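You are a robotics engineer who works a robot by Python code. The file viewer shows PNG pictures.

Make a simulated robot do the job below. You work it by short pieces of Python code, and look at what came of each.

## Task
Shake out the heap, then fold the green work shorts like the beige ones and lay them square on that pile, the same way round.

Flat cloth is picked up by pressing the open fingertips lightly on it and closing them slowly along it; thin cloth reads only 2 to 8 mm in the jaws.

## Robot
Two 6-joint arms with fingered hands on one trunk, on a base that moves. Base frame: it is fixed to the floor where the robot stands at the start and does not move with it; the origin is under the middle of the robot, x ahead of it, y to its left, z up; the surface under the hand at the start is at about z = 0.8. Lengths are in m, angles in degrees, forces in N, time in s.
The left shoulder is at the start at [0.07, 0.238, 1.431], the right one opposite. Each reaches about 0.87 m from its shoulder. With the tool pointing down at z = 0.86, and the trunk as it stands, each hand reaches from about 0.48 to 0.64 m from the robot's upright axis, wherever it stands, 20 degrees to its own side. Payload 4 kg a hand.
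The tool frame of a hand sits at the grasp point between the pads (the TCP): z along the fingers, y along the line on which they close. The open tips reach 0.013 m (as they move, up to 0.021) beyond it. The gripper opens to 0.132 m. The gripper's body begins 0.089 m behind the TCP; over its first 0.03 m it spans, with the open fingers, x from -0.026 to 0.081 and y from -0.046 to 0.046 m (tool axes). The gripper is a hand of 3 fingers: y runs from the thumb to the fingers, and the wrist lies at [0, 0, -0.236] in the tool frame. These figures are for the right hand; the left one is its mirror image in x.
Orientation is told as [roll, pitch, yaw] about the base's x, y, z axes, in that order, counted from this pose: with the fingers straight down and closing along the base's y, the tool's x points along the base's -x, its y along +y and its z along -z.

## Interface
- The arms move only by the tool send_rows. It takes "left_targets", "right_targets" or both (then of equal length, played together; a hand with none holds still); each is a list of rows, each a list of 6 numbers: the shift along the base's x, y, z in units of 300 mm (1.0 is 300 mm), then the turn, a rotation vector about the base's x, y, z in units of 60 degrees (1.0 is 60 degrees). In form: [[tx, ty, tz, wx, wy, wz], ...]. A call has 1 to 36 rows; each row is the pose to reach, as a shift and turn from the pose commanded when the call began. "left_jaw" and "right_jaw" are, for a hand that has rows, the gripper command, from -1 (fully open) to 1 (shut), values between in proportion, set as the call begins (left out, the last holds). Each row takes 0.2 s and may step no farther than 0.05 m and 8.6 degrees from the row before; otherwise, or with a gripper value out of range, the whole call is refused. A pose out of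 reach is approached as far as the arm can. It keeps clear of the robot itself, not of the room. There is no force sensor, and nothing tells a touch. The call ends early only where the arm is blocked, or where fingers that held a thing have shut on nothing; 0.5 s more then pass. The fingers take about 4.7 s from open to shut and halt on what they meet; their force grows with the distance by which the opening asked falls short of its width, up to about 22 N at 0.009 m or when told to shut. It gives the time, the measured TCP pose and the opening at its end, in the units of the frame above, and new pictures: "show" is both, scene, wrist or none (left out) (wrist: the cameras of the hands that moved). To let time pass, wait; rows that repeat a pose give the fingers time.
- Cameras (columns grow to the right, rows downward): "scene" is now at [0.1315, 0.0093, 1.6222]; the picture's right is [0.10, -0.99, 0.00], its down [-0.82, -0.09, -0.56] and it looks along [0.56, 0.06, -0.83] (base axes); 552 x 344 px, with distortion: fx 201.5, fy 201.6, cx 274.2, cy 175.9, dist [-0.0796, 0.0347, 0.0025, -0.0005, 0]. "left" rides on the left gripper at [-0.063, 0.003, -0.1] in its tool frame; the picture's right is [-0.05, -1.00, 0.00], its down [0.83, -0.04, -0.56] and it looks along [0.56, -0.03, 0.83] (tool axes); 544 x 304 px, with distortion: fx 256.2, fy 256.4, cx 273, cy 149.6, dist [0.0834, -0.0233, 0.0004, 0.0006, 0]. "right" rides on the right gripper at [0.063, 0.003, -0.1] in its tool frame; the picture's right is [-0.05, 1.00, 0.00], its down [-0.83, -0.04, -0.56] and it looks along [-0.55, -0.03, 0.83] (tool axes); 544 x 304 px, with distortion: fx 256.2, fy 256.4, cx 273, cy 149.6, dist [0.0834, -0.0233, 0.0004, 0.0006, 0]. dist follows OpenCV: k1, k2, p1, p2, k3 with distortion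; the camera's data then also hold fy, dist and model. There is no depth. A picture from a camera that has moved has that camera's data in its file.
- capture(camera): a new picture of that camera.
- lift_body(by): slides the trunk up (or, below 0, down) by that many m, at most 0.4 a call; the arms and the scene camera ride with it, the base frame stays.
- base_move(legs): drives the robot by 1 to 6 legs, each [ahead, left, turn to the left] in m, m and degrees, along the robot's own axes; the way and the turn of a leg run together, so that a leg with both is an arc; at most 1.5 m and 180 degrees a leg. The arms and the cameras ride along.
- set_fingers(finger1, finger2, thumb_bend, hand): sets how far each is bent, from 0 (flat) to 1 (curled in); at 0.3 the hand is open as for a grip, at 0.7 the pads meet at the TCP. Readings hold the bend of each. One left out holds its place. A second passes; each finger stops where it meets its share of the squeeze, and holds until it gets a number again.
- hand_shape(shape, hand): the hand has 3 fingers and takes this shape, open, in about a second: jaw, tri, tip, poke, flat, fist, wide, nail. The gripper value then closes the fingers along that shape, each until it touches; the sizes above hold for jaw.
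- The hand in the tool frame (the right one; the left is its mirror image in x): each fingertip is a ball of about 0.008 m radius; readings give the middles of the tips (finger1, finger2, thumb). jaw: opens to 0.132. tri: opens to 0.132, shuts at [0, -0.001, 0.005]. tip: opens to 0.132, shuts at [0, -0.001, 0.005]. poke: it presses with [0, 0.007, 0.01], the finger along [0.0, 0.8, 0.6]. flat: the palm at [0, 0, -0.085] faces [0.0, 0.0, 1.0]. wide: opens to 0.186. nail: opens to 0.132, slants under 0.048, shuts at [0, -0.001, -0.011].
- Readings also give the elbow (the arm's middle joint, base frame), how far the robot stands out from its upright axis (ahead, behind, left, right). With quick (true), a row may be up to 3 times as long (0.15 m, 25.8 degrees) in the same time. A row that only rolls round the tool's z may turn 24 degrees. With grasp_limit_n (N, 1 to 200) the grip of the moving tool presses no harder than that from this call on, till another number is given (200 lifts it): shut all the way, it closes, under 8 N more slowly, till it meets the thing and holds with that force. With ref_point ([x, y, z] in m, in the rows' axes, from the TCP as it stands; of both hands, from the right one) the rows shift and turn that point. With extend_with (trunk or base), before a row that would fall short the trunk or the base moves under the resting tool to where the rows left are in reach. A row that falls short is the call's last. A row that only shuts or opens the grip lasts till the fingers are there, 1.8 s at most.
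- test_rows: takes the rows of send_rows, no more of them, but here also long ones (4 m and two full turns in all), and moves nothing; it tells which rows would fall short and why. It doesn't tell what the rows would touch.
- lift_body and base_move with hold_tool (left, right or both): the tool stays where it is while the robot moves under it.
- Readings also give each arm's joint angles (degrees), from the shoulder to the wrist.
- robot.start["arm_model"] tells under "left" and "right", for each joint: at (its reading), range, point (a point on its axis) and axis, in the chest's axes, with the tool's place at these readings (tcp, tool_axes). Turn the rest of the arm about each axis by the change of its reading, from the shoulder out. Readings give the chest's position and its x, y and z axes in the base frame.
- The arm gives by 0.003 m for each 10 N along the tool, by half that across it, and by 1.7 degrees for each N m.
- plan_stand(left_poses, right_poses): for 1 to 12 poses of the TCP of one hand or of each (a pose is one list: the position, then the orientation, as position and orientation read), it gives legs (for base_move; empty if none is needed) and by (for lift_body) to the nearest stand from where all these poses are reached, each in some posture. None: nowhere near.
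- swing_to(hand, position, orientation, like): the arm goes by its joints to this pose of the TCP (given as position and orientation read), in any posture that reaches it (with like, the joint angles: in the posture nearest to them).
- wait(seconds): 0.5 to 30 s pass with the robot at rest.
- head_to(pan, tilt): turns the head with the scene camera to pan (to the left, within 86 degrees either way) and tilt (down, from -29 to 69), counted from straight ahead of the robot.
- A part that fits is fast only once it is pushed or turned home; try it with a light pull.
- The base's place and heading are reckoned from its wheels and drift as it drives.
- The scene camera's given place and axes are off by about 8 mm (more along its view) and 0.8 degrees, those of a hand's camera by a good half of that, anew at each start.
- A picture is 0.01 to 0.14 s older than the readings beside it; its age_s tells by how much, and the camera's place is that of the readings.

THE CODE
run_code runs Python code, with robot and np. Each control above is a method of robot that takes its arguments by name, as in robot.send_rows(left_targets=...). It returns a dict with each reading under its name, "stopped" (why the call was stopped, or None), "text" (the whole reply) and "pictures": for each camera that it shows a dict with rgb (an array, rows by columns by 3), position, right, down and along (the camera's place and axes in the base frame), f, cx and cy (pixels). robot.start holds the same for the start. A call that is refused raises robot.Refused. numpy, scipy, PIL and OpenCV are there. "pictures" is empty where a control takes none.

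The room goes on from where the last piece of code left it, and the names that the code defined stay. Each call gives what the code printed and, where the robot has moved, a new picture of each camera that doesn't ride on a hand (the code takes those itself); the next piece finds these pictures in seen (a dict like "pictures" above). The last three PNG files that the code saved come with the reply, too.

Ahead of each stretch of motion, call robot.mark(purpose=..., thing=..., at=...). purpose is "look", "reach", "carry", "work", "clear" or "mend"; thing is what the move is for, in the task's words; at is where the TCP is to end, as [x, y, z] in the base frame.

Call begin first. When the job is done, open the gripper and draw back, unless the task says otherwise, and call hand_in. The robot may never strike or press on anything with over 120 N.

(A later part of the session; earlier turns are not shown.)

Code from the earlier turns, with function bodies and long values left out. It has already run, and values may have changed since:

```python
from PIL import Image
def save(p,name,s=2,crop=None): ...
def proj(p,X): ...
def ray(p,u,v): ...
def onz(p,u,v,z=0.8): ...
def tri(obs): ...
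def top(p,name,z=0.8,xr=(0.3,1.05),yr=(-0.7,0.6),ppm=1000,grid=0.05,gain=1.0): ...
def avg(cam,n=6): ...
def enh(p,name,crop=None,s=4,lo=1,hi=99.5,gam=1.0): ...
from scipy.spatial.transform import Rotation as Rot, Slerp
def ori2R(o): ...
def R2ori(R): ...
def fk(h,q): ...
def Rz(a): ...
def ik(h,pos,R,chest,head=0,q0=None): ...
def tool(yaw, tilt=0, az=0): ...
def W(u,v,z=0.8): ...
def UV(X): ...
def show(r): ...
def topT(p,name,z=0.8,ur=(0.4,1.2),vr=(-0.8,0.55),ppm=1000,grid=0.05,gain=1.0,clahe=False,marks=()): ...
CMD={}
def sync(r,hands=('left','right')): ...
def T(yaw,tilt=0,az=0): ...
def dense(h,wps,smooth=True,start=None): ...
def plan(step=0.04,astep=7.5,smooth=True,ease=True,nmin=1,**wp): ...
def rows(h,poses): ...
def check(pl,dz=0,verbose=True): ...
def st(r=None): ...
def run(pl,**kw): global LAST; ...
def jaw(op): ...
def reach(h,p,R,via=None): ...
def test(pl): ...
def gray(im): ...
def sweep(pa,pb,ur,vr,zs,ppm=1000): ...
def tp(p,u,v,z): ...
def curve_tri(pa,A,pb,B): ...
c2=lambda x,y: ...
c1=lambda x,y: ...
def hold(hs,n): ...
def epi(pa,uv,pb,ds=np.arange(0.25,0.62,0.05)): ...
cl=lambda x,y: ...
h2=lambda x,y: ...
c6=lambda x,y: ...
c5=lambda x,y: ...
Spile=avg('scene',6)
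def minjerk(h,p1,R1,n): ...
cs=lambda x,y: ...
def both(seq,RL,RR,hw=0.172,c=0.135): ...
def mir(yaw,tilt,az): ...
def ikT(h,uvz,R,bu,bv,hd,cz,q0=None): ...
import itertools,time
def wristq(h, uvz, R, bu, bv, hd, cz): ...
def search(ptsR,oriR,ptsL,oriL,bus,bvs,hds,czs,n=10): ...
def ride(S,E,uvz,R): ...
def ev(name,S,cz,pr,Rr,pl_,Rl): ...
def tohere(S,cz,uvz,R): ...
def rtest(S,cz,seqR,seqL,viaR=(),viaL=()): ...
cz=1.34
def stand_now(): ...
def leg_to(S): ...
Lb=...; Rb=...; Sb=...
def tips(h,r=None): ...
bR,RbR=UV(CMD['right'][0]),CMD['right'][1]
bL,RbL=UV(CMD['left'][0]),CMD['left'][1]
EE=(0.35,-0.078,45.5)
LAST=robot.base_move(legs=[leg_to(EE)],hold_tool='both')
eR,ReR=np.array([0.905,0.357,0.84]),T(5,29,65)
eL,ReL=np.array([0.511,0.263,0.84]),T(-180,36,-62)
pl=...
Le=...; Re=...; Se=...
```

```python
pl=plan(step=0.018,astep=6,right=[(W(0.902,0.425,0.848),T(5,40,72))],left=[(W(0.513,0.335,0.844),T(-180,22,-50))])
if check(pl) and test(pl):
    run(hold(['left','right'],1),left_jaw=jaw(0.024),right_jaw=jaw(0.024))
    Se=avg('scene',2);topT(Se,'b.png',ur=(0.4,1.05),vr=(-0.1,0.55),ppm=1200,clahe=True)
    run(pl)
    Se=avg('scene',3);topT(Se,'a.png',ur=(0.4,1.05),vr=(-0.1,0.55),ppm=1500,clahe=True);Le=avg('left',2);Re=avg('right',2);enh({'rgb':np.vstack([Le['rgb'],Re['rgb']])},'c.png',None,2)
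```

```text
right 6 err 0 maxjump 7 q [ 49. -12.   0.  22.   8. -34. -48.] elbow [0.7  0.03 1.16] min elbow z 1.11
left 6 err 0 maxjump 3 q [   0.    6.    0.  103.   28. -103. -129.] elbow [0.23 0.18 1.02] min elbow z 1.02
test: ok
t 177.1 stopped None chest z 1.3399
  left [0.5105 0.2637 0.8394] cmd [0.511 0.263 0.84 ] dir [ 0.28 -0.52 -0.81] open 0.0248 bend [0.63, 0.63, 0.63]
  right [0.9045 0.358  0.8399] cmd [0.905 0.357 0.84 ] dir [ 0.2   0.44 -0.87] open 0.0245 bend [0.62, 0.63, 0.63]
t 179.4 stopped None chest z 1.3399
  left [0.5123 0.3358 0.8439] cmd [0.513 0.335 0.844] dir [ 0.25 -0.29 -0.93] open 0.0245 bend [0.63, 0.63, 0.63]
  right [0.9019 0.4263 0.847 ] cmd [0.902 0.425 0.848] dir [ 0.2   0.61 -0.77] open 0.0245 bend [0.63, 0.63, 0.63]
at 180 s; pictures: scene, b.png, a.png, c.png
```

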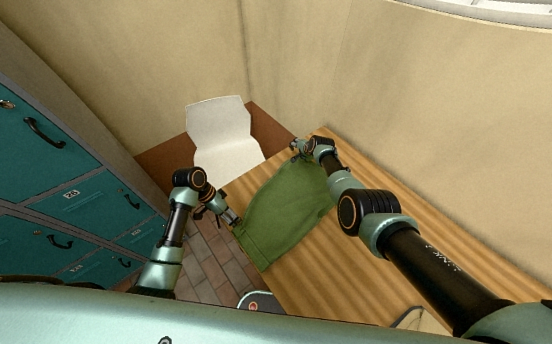

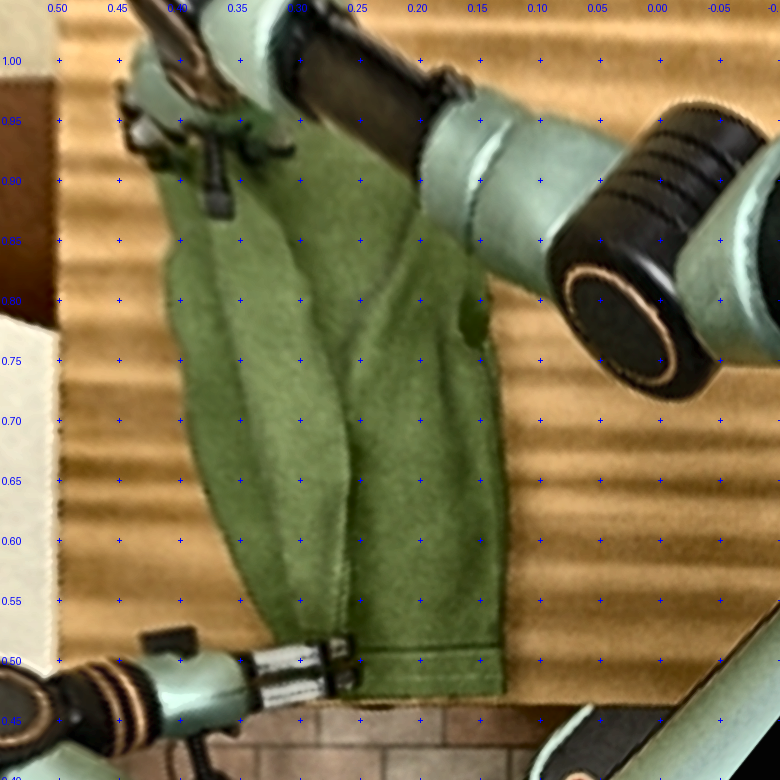

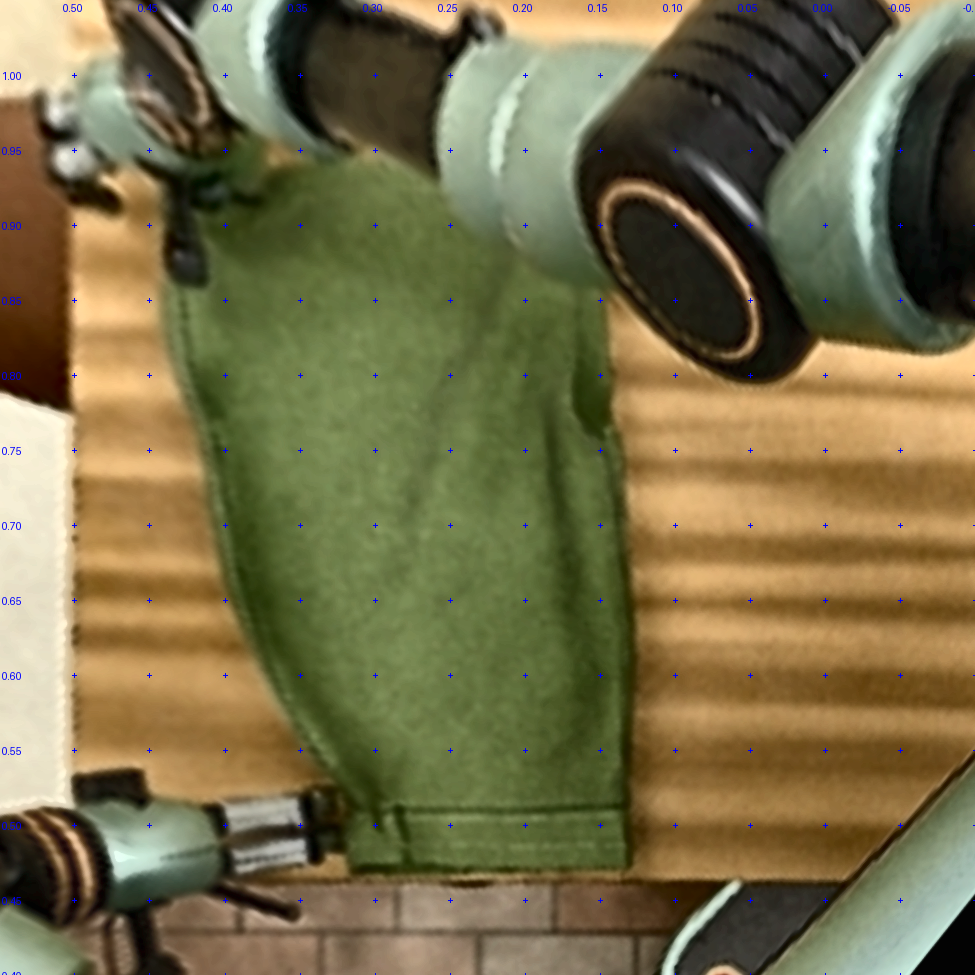

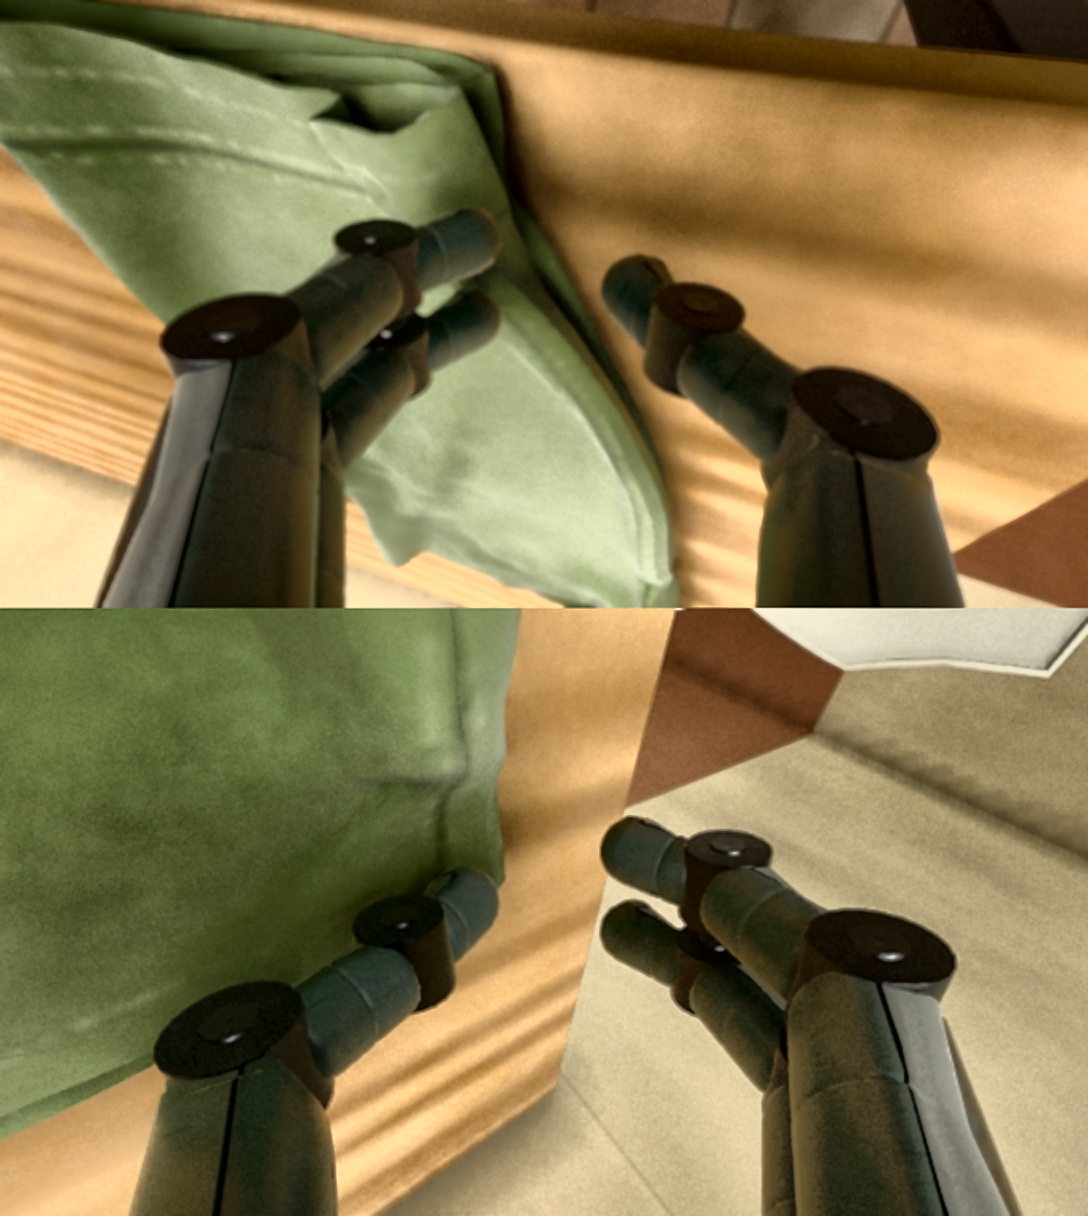

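```python
for czz,bu in itertools.product([1.34,1.30,1.26],[0.16,0.13,0.10]):
  for tilt in (0,5):
    a=ikT('right',(0.765,0.157,0.82),T(-90,tilt,90),bu,0.267,0,czz,[40,-10,0,30,0,-60,0])
    rr=robot.test_rows(right_targets=rows('right',[tohere((bu,0.267,0),czz,(0.74,0.12,0.95),T(-90,20,90)),tohere((bu,0.267,0),czz,(0.765,0.157,0.85),T(-90,tilt+6,90)),tohere((bu,0.267,0),czz,(0.765,0.157,0.82),T(-90,tilt,90))]))
    print(czz,bu,tilt,'e%.0f m%.0f'%(a[1],a[3]),a[0].round(),[v[:90] for k,v in rr.items() if 'short' in k])
```

```text
1.34 0.16 0 e0 m1 [ 44. -13.   0.  36.  -9. -81.  10.] []
1.34 0.16 5 e0 m2 [ 42. -11.   0.  39.  -3. -81.   8.] []
1.34 0.13 0 e7 m-7 [ 58. -11.   0.  11.  -7. -68.  12.] ['row 3 (row 3: the arm is stretched; short by 0.015 m and 3.0 degrees; the last pose is in ']
1.34 0.13 5 e5 m-7 [ 58. -10.   0.  11.  -0. -67.   8.] ['row 3 (row 3: the arm is stretched; short by 0.009 m and 2.0 degrees; the last pose is in ']
1.34 0.1 0 e25 m-7 [ 58. -11.   0.  11.  -6. -64.  11.] ['row 2, 3 (row 2: the arm is stretched; short by 0.031 m and 4.0 degrees; the last pose is ']
1.34 0.1 5 e23 m-7 [ 58.  -9.   0.  11.   0. -64.   8.] ['row 2, 3 (row 2: the arm is stretched; short by 0.029 m and 2.0 degrees; the last pose is ']
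1.3 0.16 0 e0 m-1 [ 41. -13.   0.  48. -10. -90.   9.] []
1.3 0.16 5 e0 m1 [ 40. -11.   0.  50.  -4. -90.   7.] []
1.3 0.13 0 e0 m4 [ 53. -12.   0.  27.  -7. -81.  11.] []
1.3 0.13 5 e0 m6 [ 51. -10.   0.  31.  -2. -82.   8.] []
1.3 0.1 0 e14 m-7 [ 62. -11.   0.  11.  -6. -70.  12.] ['row 2, 3 (row 2: the arm is stretched; short by 0.007 m and 1.0 degrees; the last pose is ']
1.3 0.1 5 e12 m-7 [ 62. -10.   0.  11.   0. -70.   8.] ['row 2, 3 (row 2: the arm is stretched; short by 0.005 m and 0.0 degrees; the last pose is ']
1.26 0.16 0 e0 m-2 [ 41. -14.   0.  55. -11. -97.   8.] ['row 1 (row 1: joint 5 at its end (1 is at the shoulder); short by 0.019 m and 4.0 degrees;']
1.26 0.16 5 e0 m-0 [ 40. -12.   0.  57.  -4. -97.   7.] ['row 1 (row 1: joint 5 at its end (1 is at the shoulder); short by 0.019 m and 4.0 degrees;']
1.26 0.13 0 e0 m3 [ 50. -13.   0.  40.  -8. -91.  10.] []
1.26 0.13 5 e0 m5 [ 49. -11.   0.  42.  -2. -91.   8.] []
1.26 0.1 0 e5 m-7 [ 65. -12.   0.  11.  -5. -76.  12.] ['row 3 (row 3: the arm is stretched; short by 0.012 m and 2.0 degrees; the last pose is in ']
1.26 0.1 5 e2 m-7 [ 65. -10.   0.  11.   1. -75.   9.] ['row 3 (row 3: the arm is stretched; short by 0.005 m and 1.0 degrees; the last pose is in ']
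at 180 s; pictures: scene
```

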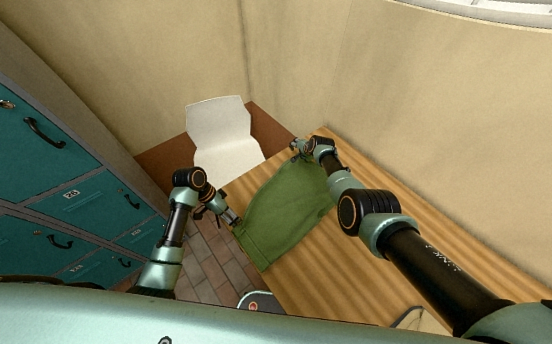

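```python
PP=(0.165,0.268,1.5)
pR,RpR=(0.755,0.105,0.95),T(-88.5,28,85); pL,RpL=(0.745,0.43,0.95),T(-88.5,28,-82)
ev('pre',PP,cz,pR,RpR,pL,RpL)
pl=plan(step=0.04,right=[(W(0.895,0.40,0.91),T(-10,42,78)),tohere(PP,cz,pR,RpR)],left=[(W(0.535,0.365,0.90),T(-160,24,-45)),tohere(PP,cz,pL,RpL)])
print(leg_to(PP))
if check(pl) and test(pl):
    robot.mark(purpose='reach',thing='cross-fold line of the green work shorts',at=list(W(0.765,0.157,0.82)))
    run(pl,left_jaw=jaw(0.075),right_jaw=jaw(0.075))
    LAST=robot.base_move(legs=[leg_to(PP)]); sync(LAST); st(); print(stand_now())
    Sf=avg('scene',6);Lf=avg('left',3);Rf=avg('right',3)
    topT(Sf,'a.png',z=0.815,ur=(0.42,1.02),vr=(0.0,0.55),ppm=1800,clahe=True);enh(Lf,'b.png',None,2);enh(Rf,'c.png',None,2)
```

```text
pre     [0.755 0.105 0.95 ] e0 m8 [  33.    7.    0.   75.   35. -104.    6.] | [0.745 0.43  0.95 ] e0 m8 [  32.    3.    0.   76.   31. -104.    7.] elb [0.42 0.53 1.09]
[-0.040156902814810824, 0.40103331211204307, -44.0]
right 19 err 0 maxjump 14 q [  33.    7.    0.   75.   35. -104.    6.] elbow [ 0.74 -0.08  1.09] min elbow z 1.09
left 19 err 0 maxjump 9 q [  33.    3.    0.   76.   31. -103.    7.] elbow [0.36 0.29 1.09] min elbow z 1.02
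test: ok
t 184.7 stopped None chest z 1.3399
  left [0.6611 0.4453 0.9491] cmd [0.6616 0.4443 0.9499] dir [ 0.37 -0.29 -0.88] open 0.0748 bend [0.48, 0.48, 0.48]
  right [0.8944 0.2192 0.9496] cmd [0.8946 0.2174 0.9499] dir [-0.3   0.36 -0.88] open 0.0741 bend [0.48, 0.48, 0.48]
t 187.4 stopped None chest z 1.3399
  left [0.7384 0.4456 0.9493] cmd [0.7384 0.4456 0.9493] dir [ 0.07 -0.46 -0.88] open 0.0748 bend [0.48, 0.48, 0.48]
  right [0.756  0.121  0.9491] cmd [0.756  0.121  0.9491] dir [ 0.03  0.47 -0.88] open 0.0741 bend [0.48, 0.48, 0.48]
((np.float64(0.15855011284626344), np.float64(0.2721252147730523), 2.799999999999999), 1.3399)
at 187 s; pictures: scene, a.png, b.png, c.png
```

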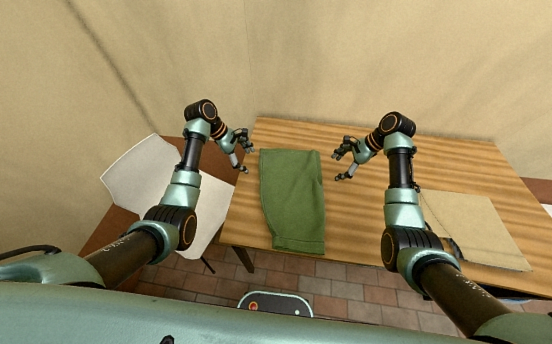

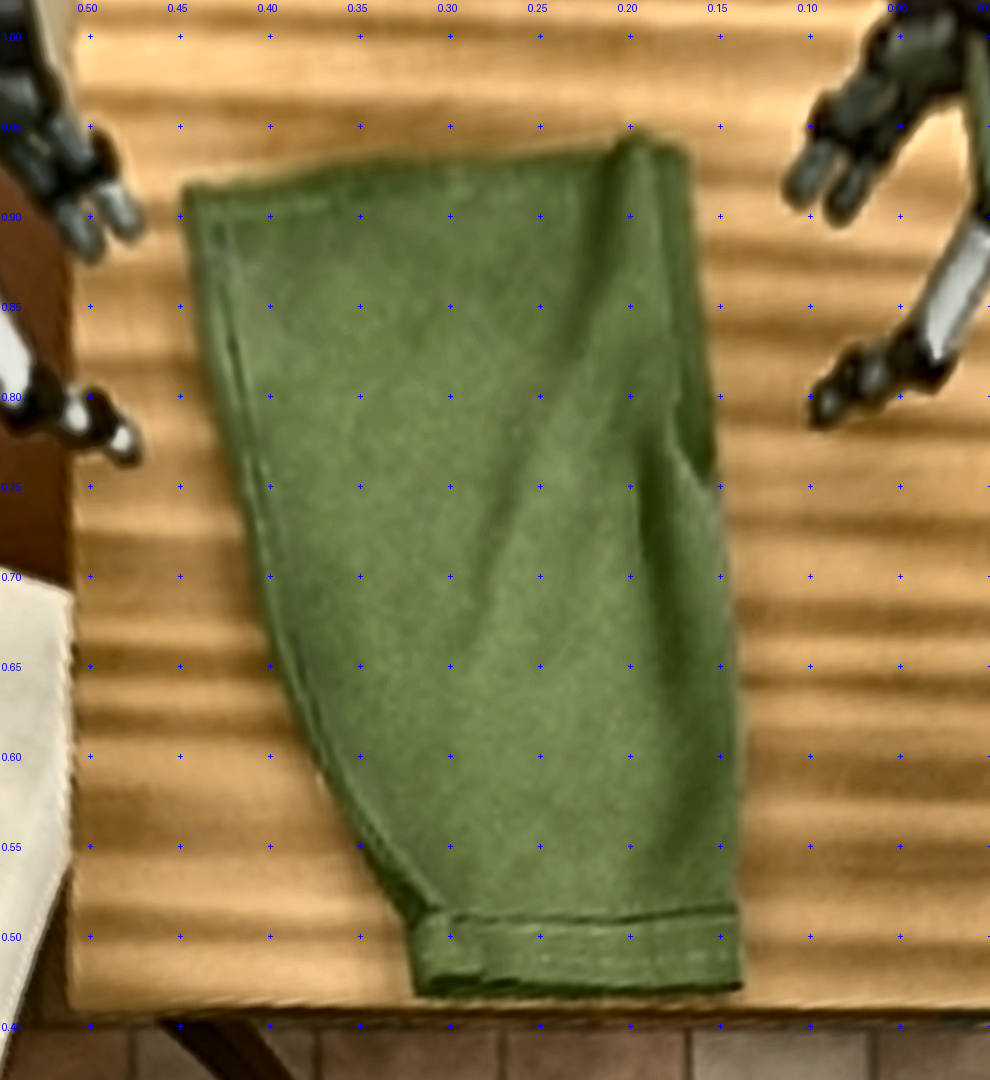

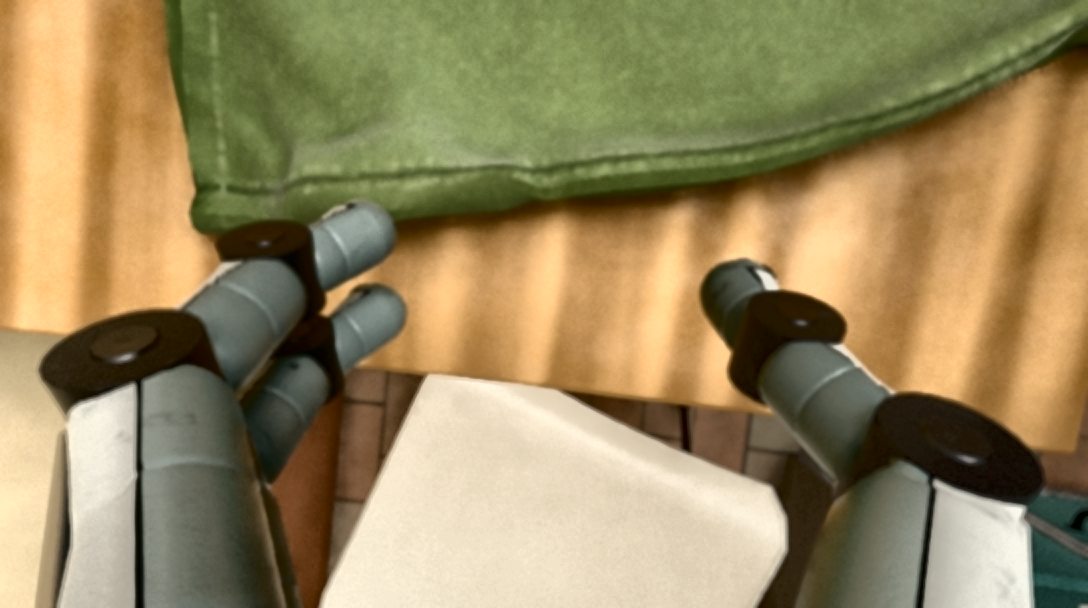

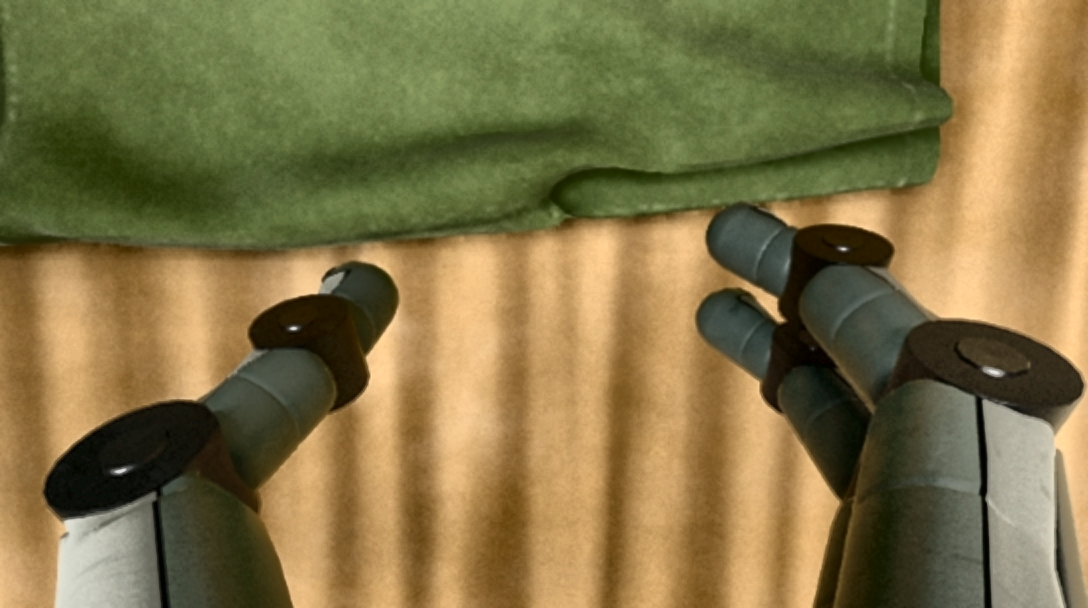

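```python
a=topT(Lf,None,z=0.818,ur=(0.44,1.0),vr=(0.08,0.52),ppm=2000,grid=0);b=topT(Rf,None,z=0.815,ur=(0.44,1.0),vr=(0.08,0.52),ppm=2000,grid=0)
topT(Lf,'a.png',z=0.818,ur=(0.44,1.0),vr=(0.28,0.52),ppm=2000,grid=0.02,clahe=True);topT(Rf,'b.png',z=0.815,ur=(0.44,1.0),vr=(0.08,0.32),ppm=2000,grid=0.02,clahe=True)
A=np.hstack([np.array(Image.open('a.png')),np.array(Image.open('b.png'))]);Image.fromarray(A).save('a.png')
topT(Sf,'b.png',z=0.82,ur=(0.42,1.02),vr=(-0.65,0.55),ppm=1100)
X,e=tri([(Rb,*h2(1050,62)),(Lb,*h2(745,480))])
# height of pile from earlier scene pictures
for z in (0.81,0.82,0.83):
    print(z,[UV(onz(p,*proj(Spile,W(*q,0.82)),z)).round(3) for p in [Spile] for q in [(0.795,-0.54),(0.517,-0.547),(0.517,-0.35),(0.79,-0.258)]])
topT(Sb,'c.png',z=0.82,ur=(0.4,0.9),vr=(-0.7,-0.15),ppm=2000,clahe=True)
```

```text
0.81 [array([ 0.801, -0.548,  0.81 ]), array([ 0.519, -0.555,  0.81 ]), array([ 0.519, -0.356,  0.81 ]), array([ 0.796, -0.263,  0.81 ])]
0.82 [array([ 0.795, -0.54 ,  0.82 ]), array([ 0.517, -0.547,  0.82 ]), array([ 0.517, -0.35 ,  0.82 ]), array([ 0.79 , -0.258,  0.82 ])]
0.83 [array([ 0.789, -0.532,  0.83 ]), array([ 0.515, -0.539,  0.83 ]), array([ 0.515, -0.344,  0.83 ]), array([ 0.784, -0.253,  0.83 ])]
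at 187 s; pictures: a.png, b.png, c.png
```

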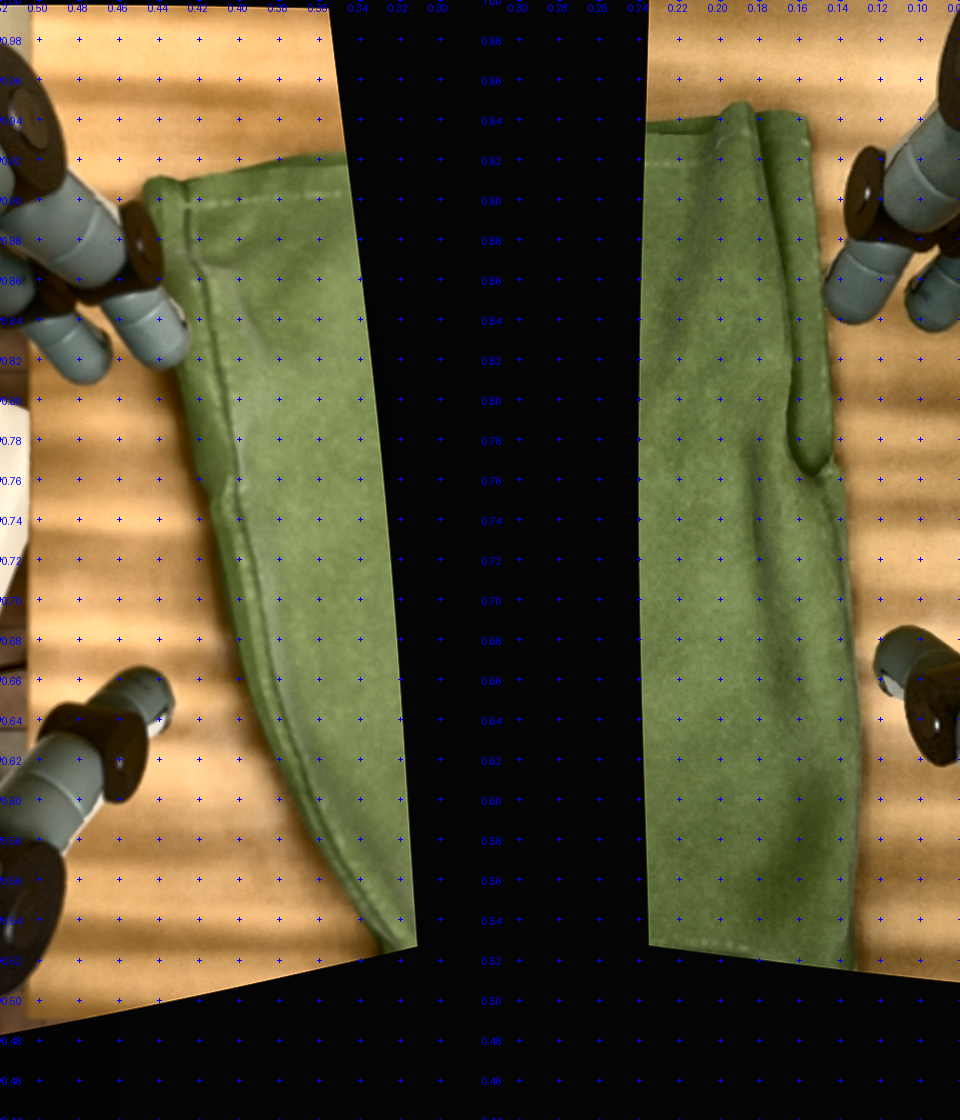

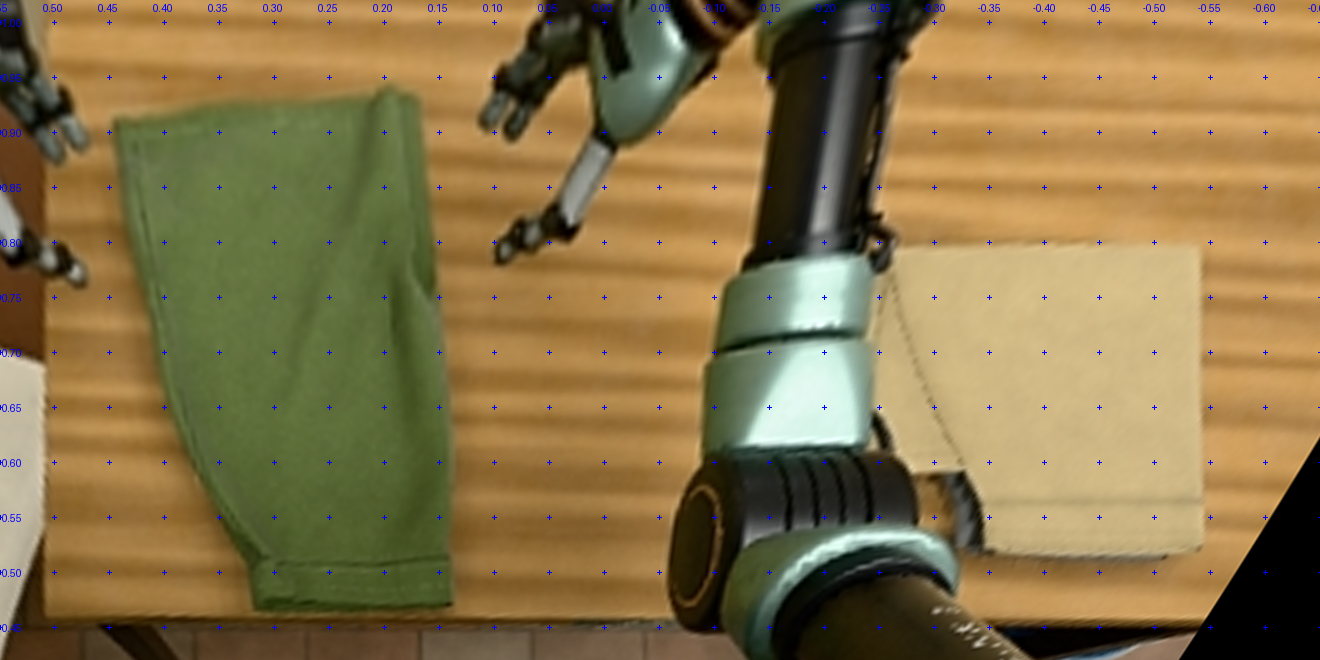

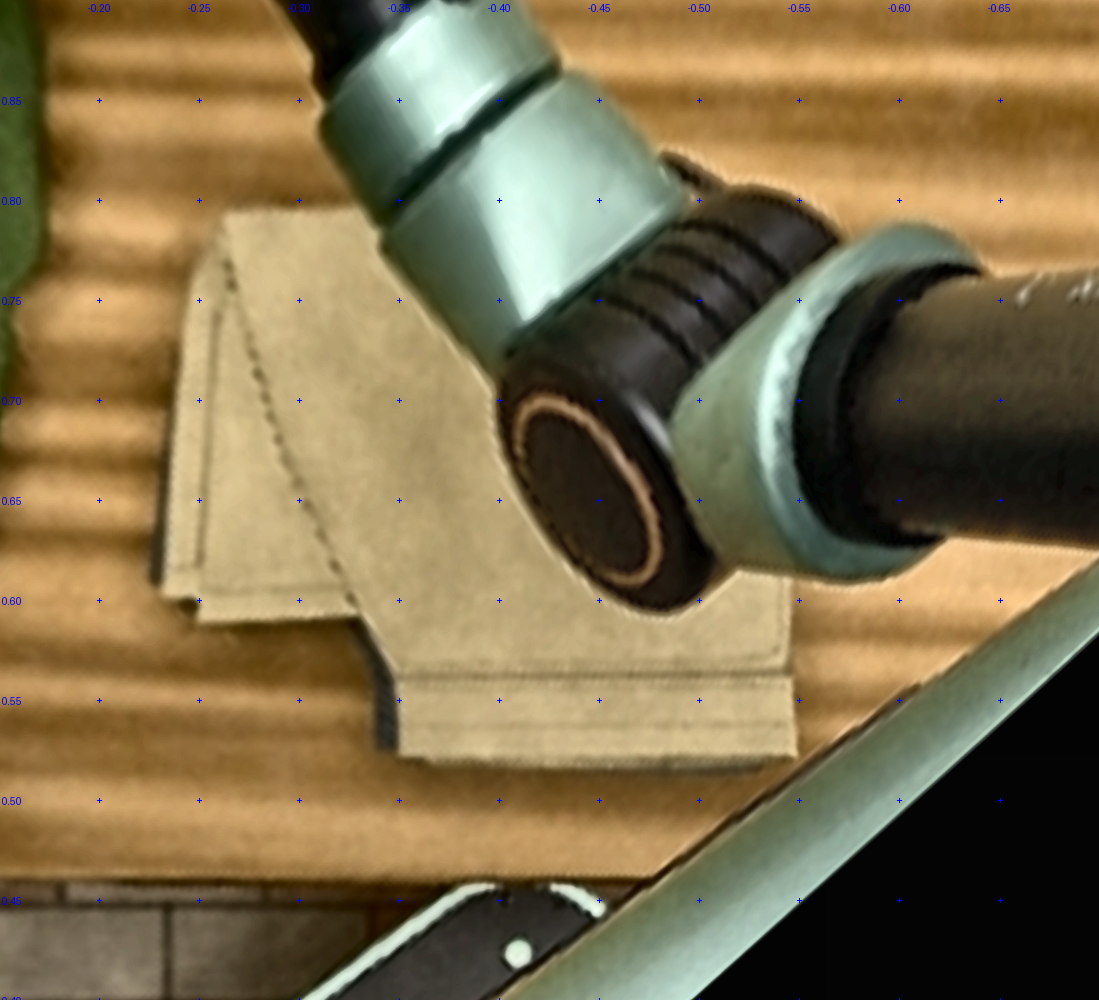

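```python
N,cz=stand_now()
def lev(yaw,tilt,az,k=0):
    # lean plus a small tip k (deg) that lowers the thumb side
    return T(yaw,tilt,az)@Rot.from_euler('x',k,degrees=True).as_matrix()
gR=np.array([0.756,0.183,0.826]);gL=np.array([0.750,0.376,0.826])
for tr,tl in [(3,9),(4,11),(5,13)]:
    RgR=T(-88.5,tr,91.5);RgL=T(-88.5,tl,-88.5)
    ev('g',N,cz,gR,RgR,gL,RgL)
    pl=plan(step=0.03,right=[(W(*(gR+[0,-0.006,0.045])),T(-88.5,tr+8,91.5)),(W(*gR),RgR)],left=[(W(*(gL+[0,0.006,0.045])),T(-88.5,tl+8,-88.5)),(W(*gL),RgL)])
    test(pl)
for k in (-2,2):
    R=lev(-88.5,11,-88.5,k);print(k,np.array([UV(W(*gL)+R@t) for t in LAST['left_fingertips']]).round(4))
```

```text
g       [0.756 0.183 0.826] e0 m-0 [ 38. -11.   0.  48.  -6. -86.   9.] | [0.75  0.376 0.826] e0 m-1 [ 40. -13.   0.  43.  -1. -83.   7.] elb [0.44 0.45 1.12]
test: ok
g       [0.756 0.183 0.826] e0 m0 [ 37. -11.   0.  49.  -5. -86.   8.] | [0.75  0.376 0.826] e0 m0 [ 40. -12.   0.  44.   2. -83.   6.] elb [0.44 0.46 1.12]
test: ok
g       [0.756 0.183 0.826] e0 m0 [ 37. -10.   0.  49.  -3. -86.   8.] | [0.75  0.376 0.826] e0 m1 [ 40. -11.   0.  44.   5. -83.   5.] elb [0.44 0.46 1.12]
test: ok
-2 [[0.7956 0.3644 0.8242]
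 [0.7945 0.388  0.8209]
 [0.7031 0.3741 0.8207]]
2 [[0.7952 0.3638 0.8211]
 [0.7942 0.3874 0.8178]
 [0.7028 0.3748 0.8239]]
at 187 s; pictures: scene
```

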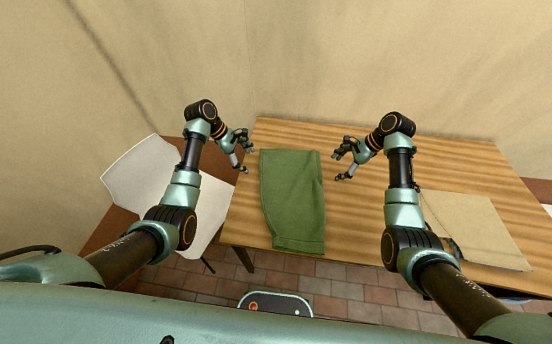

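```python
RgR=lev(-88.5,3,91.5,-1);RgL=lev(-88.5,9,-88.5,-1.8)
pl=plan(step=0.03,right=[(W(*(gR+[0,-0.006,0.045])),T(-88.5,11,91.5)),(W(*gR),RgR)],left=[(W(*(gL+[0,0.006,0.045])),T(-88.5,17,-88.5)),(W(*gL),RgL)])
def touch(hs,dz=0.003,n=6,thr=0.0012):
    global LAST
    done={h:False for h in hs}; e0={h:min(LAST[h+'_position'][2]-CMD[h][0][2],0.001) for h in done}
    for i in range(n):
        pl={h:[(CMD[h][0]+[0,0,-dz if not done[h] else 0],CMD[h][1])] for h in done}
        LAST=robot.send_rows(**{h+'_targets':rows(h,p) for h,p in pl.items()})
        for h in pl: CMD[h]=pl[h][-1]
        for h in done:
            e=LAST[h+'_position'][2]-CMD[h][0][2]; print(h,round(CMD[h][0][2],4),'err %.4f'%e,'tips',tips(h)[:,2],LAST[h+'_opening'],LAST['stopped'])
            if e-e0[h]>thr: done[h]=True
        if all(done.values()): break
if test(pl):
    run(pl); print(tips('left'),tips('right'))
    touch(['left','right'],dz=0.004,n=4,thr=0.0015)
    Lg=avg('left',2);Rg_=avg('right',2);enh(Lg,'b.png',None,2);enh(Rg_,'c.png',None,2)
```

```text
test: ok
t 189.0 stopped None chest z 1.3399
  left [0.7495 0.3773 0.8258] cmd [0.75  0.376 0.826] dir [ 0.03 -0.16 -0.99] open 0.0748 bend [0.48, 0.48, 0.48]
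  right [0.7555 0.1845 0.827 ] cmd [0.756 0.183 0.826] dir [ 0.01  0.05 -1.  ] open 0.0741 bend [0.48, 0.48, 0.48]
[[0.7951 0.3656 0.8233]
 [0.794  0.3893 0.8208]
 [0.7026 0.3757 0.8207]] [[0.8003 0.1984 0.8226]
 [0.8003 0.1737 0.8213]
 [0.7096 0.1838 0.8228]]
left 0.822 err 0.0007 tips [0.8202 0.8177 0.8176] 0.0748 None
right 0.822 err 0.0005 tips [0.8182 0.8168 0.8182] 0.0741 None
left 0.818 err 0.0012 tips [0.8168 0.8143 0.814 ] 0.0751 None
right 0.818 err 0.0012 tips [0.8149 0.8135 0.8149] 0.0745 None
left 0.814 err 0.0037 tips [0.8155 0.8124 0.8124] 0.0741 None
right 0.814 err 0.0039 tips [0.8148 0.8124 0.8134] 0.0748 None
at 191 s; pictures: scene, b.png, c.png
```

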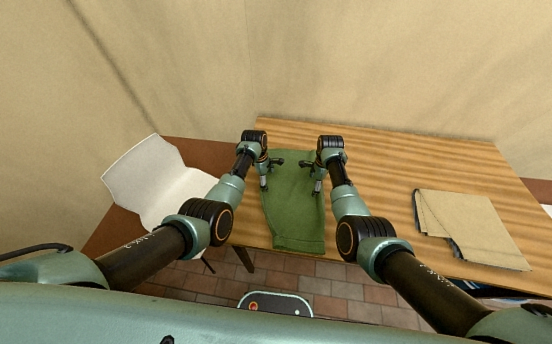

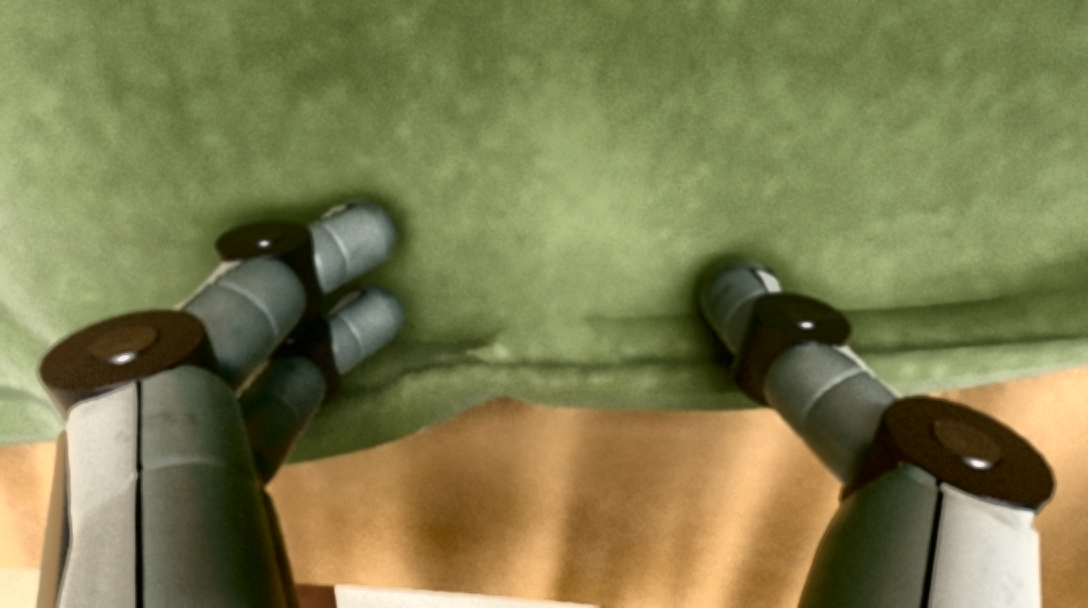

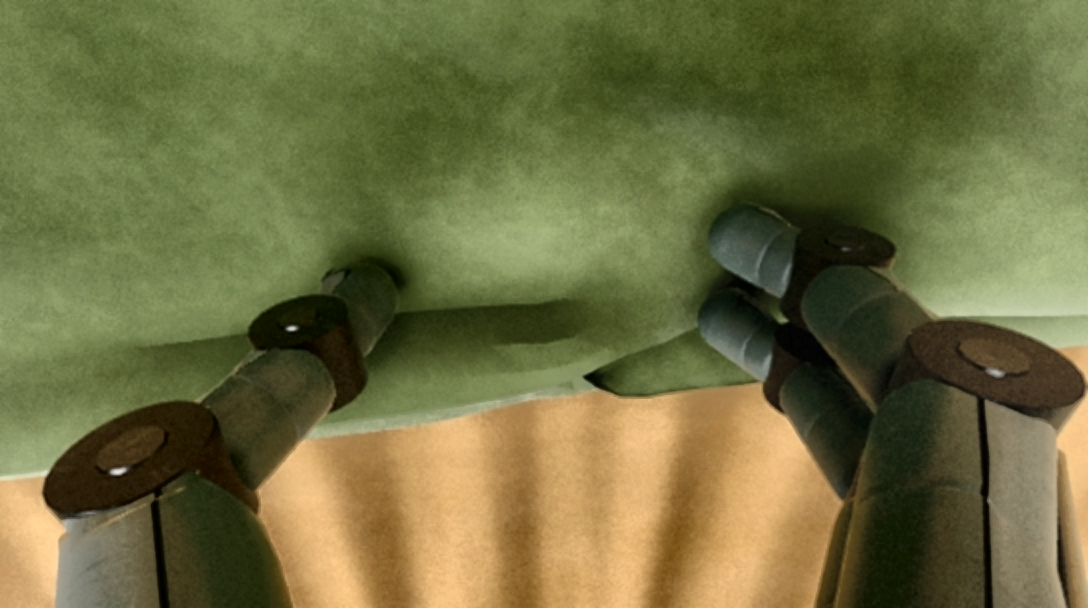

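```python
run({h:[(CMD[h][0]+[0,0,0.0012],CMD[h][1])]*17 for h in ('left','right')},left_jaw=1,right_jaw=1)
print(tips('left'),tips('right'))
Lg=avg('left',2);Rg_=avg('right',2);enh(Lg,'b.png',None,2);enh(Rg_,'c.png',None,2)
Sg=avg('scene',3);topT(Sg,'a.png',z=0.815,ur=(0.42,1.02),vr=(0.0,0.55),ppm=1500,clahe=True)
```

```text
t 194.9 stopped None chest z 1.34
  left [0.7495 0.3775 0.8183] cmd [0.75   0.376  0.8152] dir [ 0.04 -0.16 -0.99] open 0.0221 bend [0.64, 0.52, 0.68]
  right [0.7571 0.1852 0.8198] cmd [0.756  0.183  0.8152] dir [ 0.02  0.06 -1.  ] open 0.0054 bend [0.7, 0.69, 0.64]
[[0.7683 0.3655 0.8147]
 [0.7867 0.3888 0.813 ]
 [0.7369 0.3768 0.8135]] [[0.7631 0.1981 0.8139]
 [0.7658 0.1732 0.8138]
 [0.7364 0.1849 0.8141]]
at 196 s; pictures: scene, b.png, c.png, a.png
```

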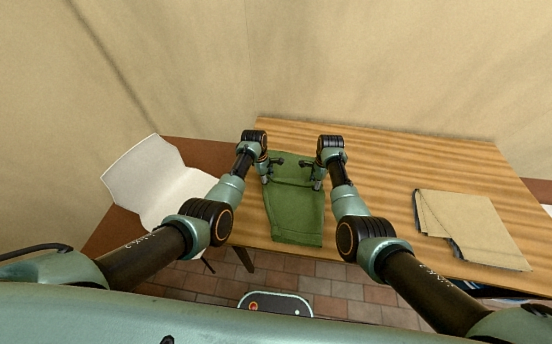

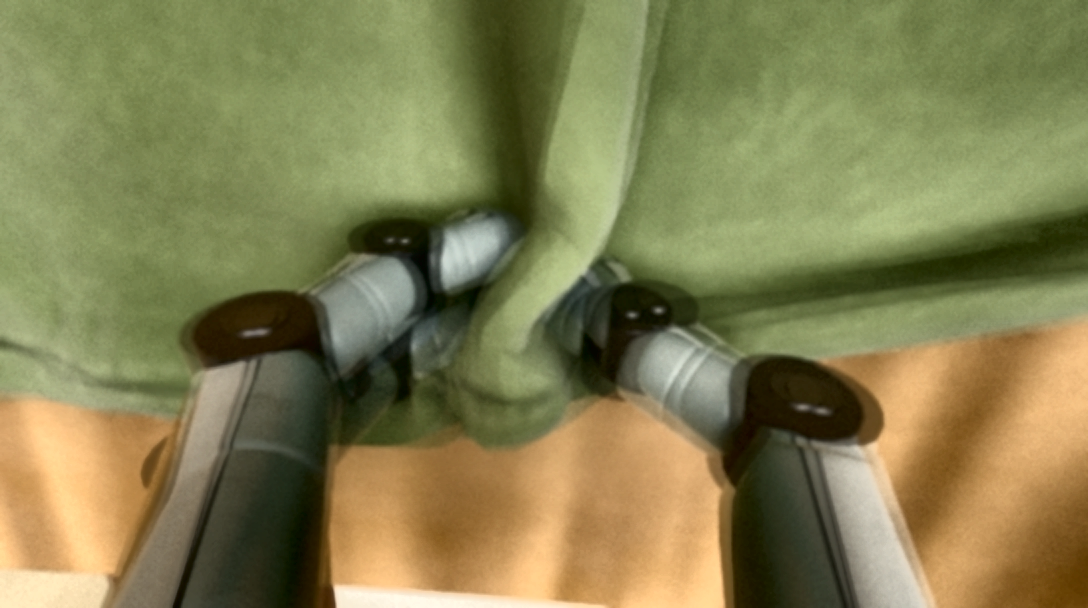

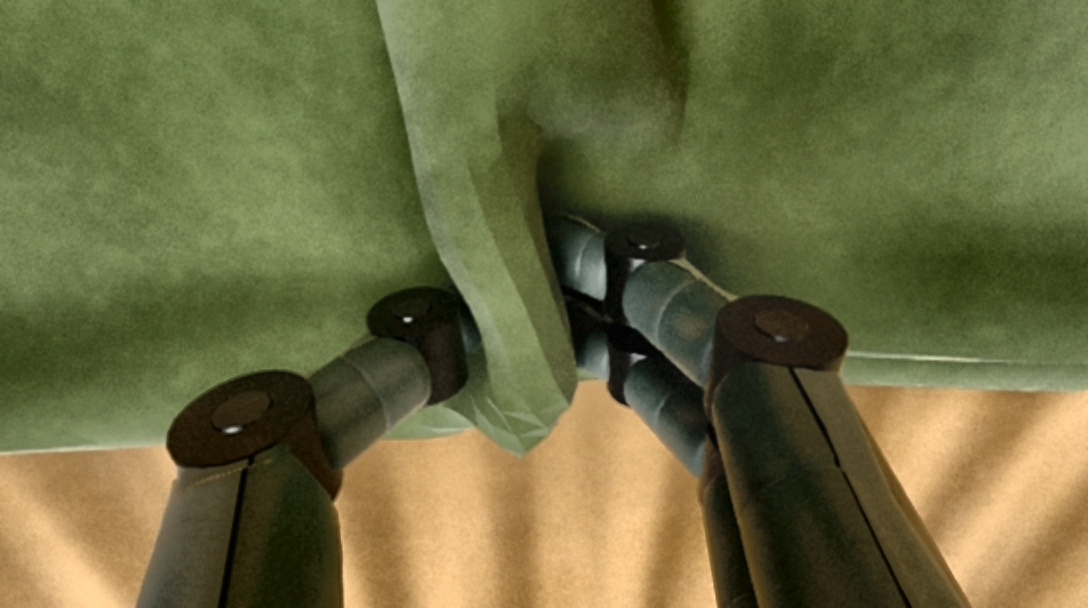

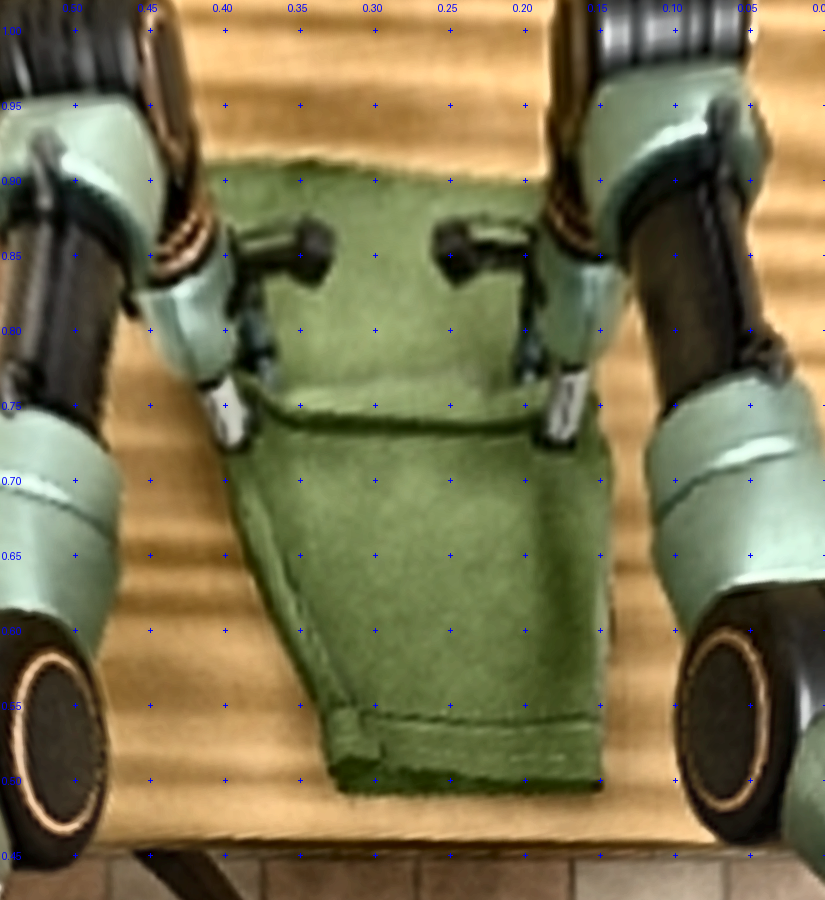

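```python
Lg=avg('left',1);enh(Lg,'a.png',(100,60,440,260),3)
run({h:[(CMD[h][0]+[0,0,0.0025],CMD[h][1])]*5 for h in ('left','right')})
print(tips('left'),tips('right'))
Lg=avg('left',1);Rg_=avg('right',1);enh(Lg,'b.png',(100,60,440,260),3);enh(Rg_,'c.png',(100,60,440,260),3)
```

```text
t 197.0 stopped None chest z 1.3399
  left [0.7504 0.3768 0.8191] cmd [0.75   0.376  0.8177] dir [ 0.04 -0.16 -0.99] open 0.0082 bend [0.66, 0.63, 0.71]
  right [0.7558 0.1852 0.8189] cmd [0.756  0.183  0.8177] dir [ 0.02  0.05 -1.  ] open 0.0061 bend [0.72, 0.72, 0.64]
[[0.7642 0.3645 0.817 ]
 [0.7713 0.3884 0.8146]
 [0.7485 0.3771 0.8172]] [[0.7591 0.1973 0.815 ]
 [0.7588 0.1739 0.8137]
 [0.7371 0.1856 0.8154]]
at 198 s; pictures: scene, a.png, b.png, c.png
```

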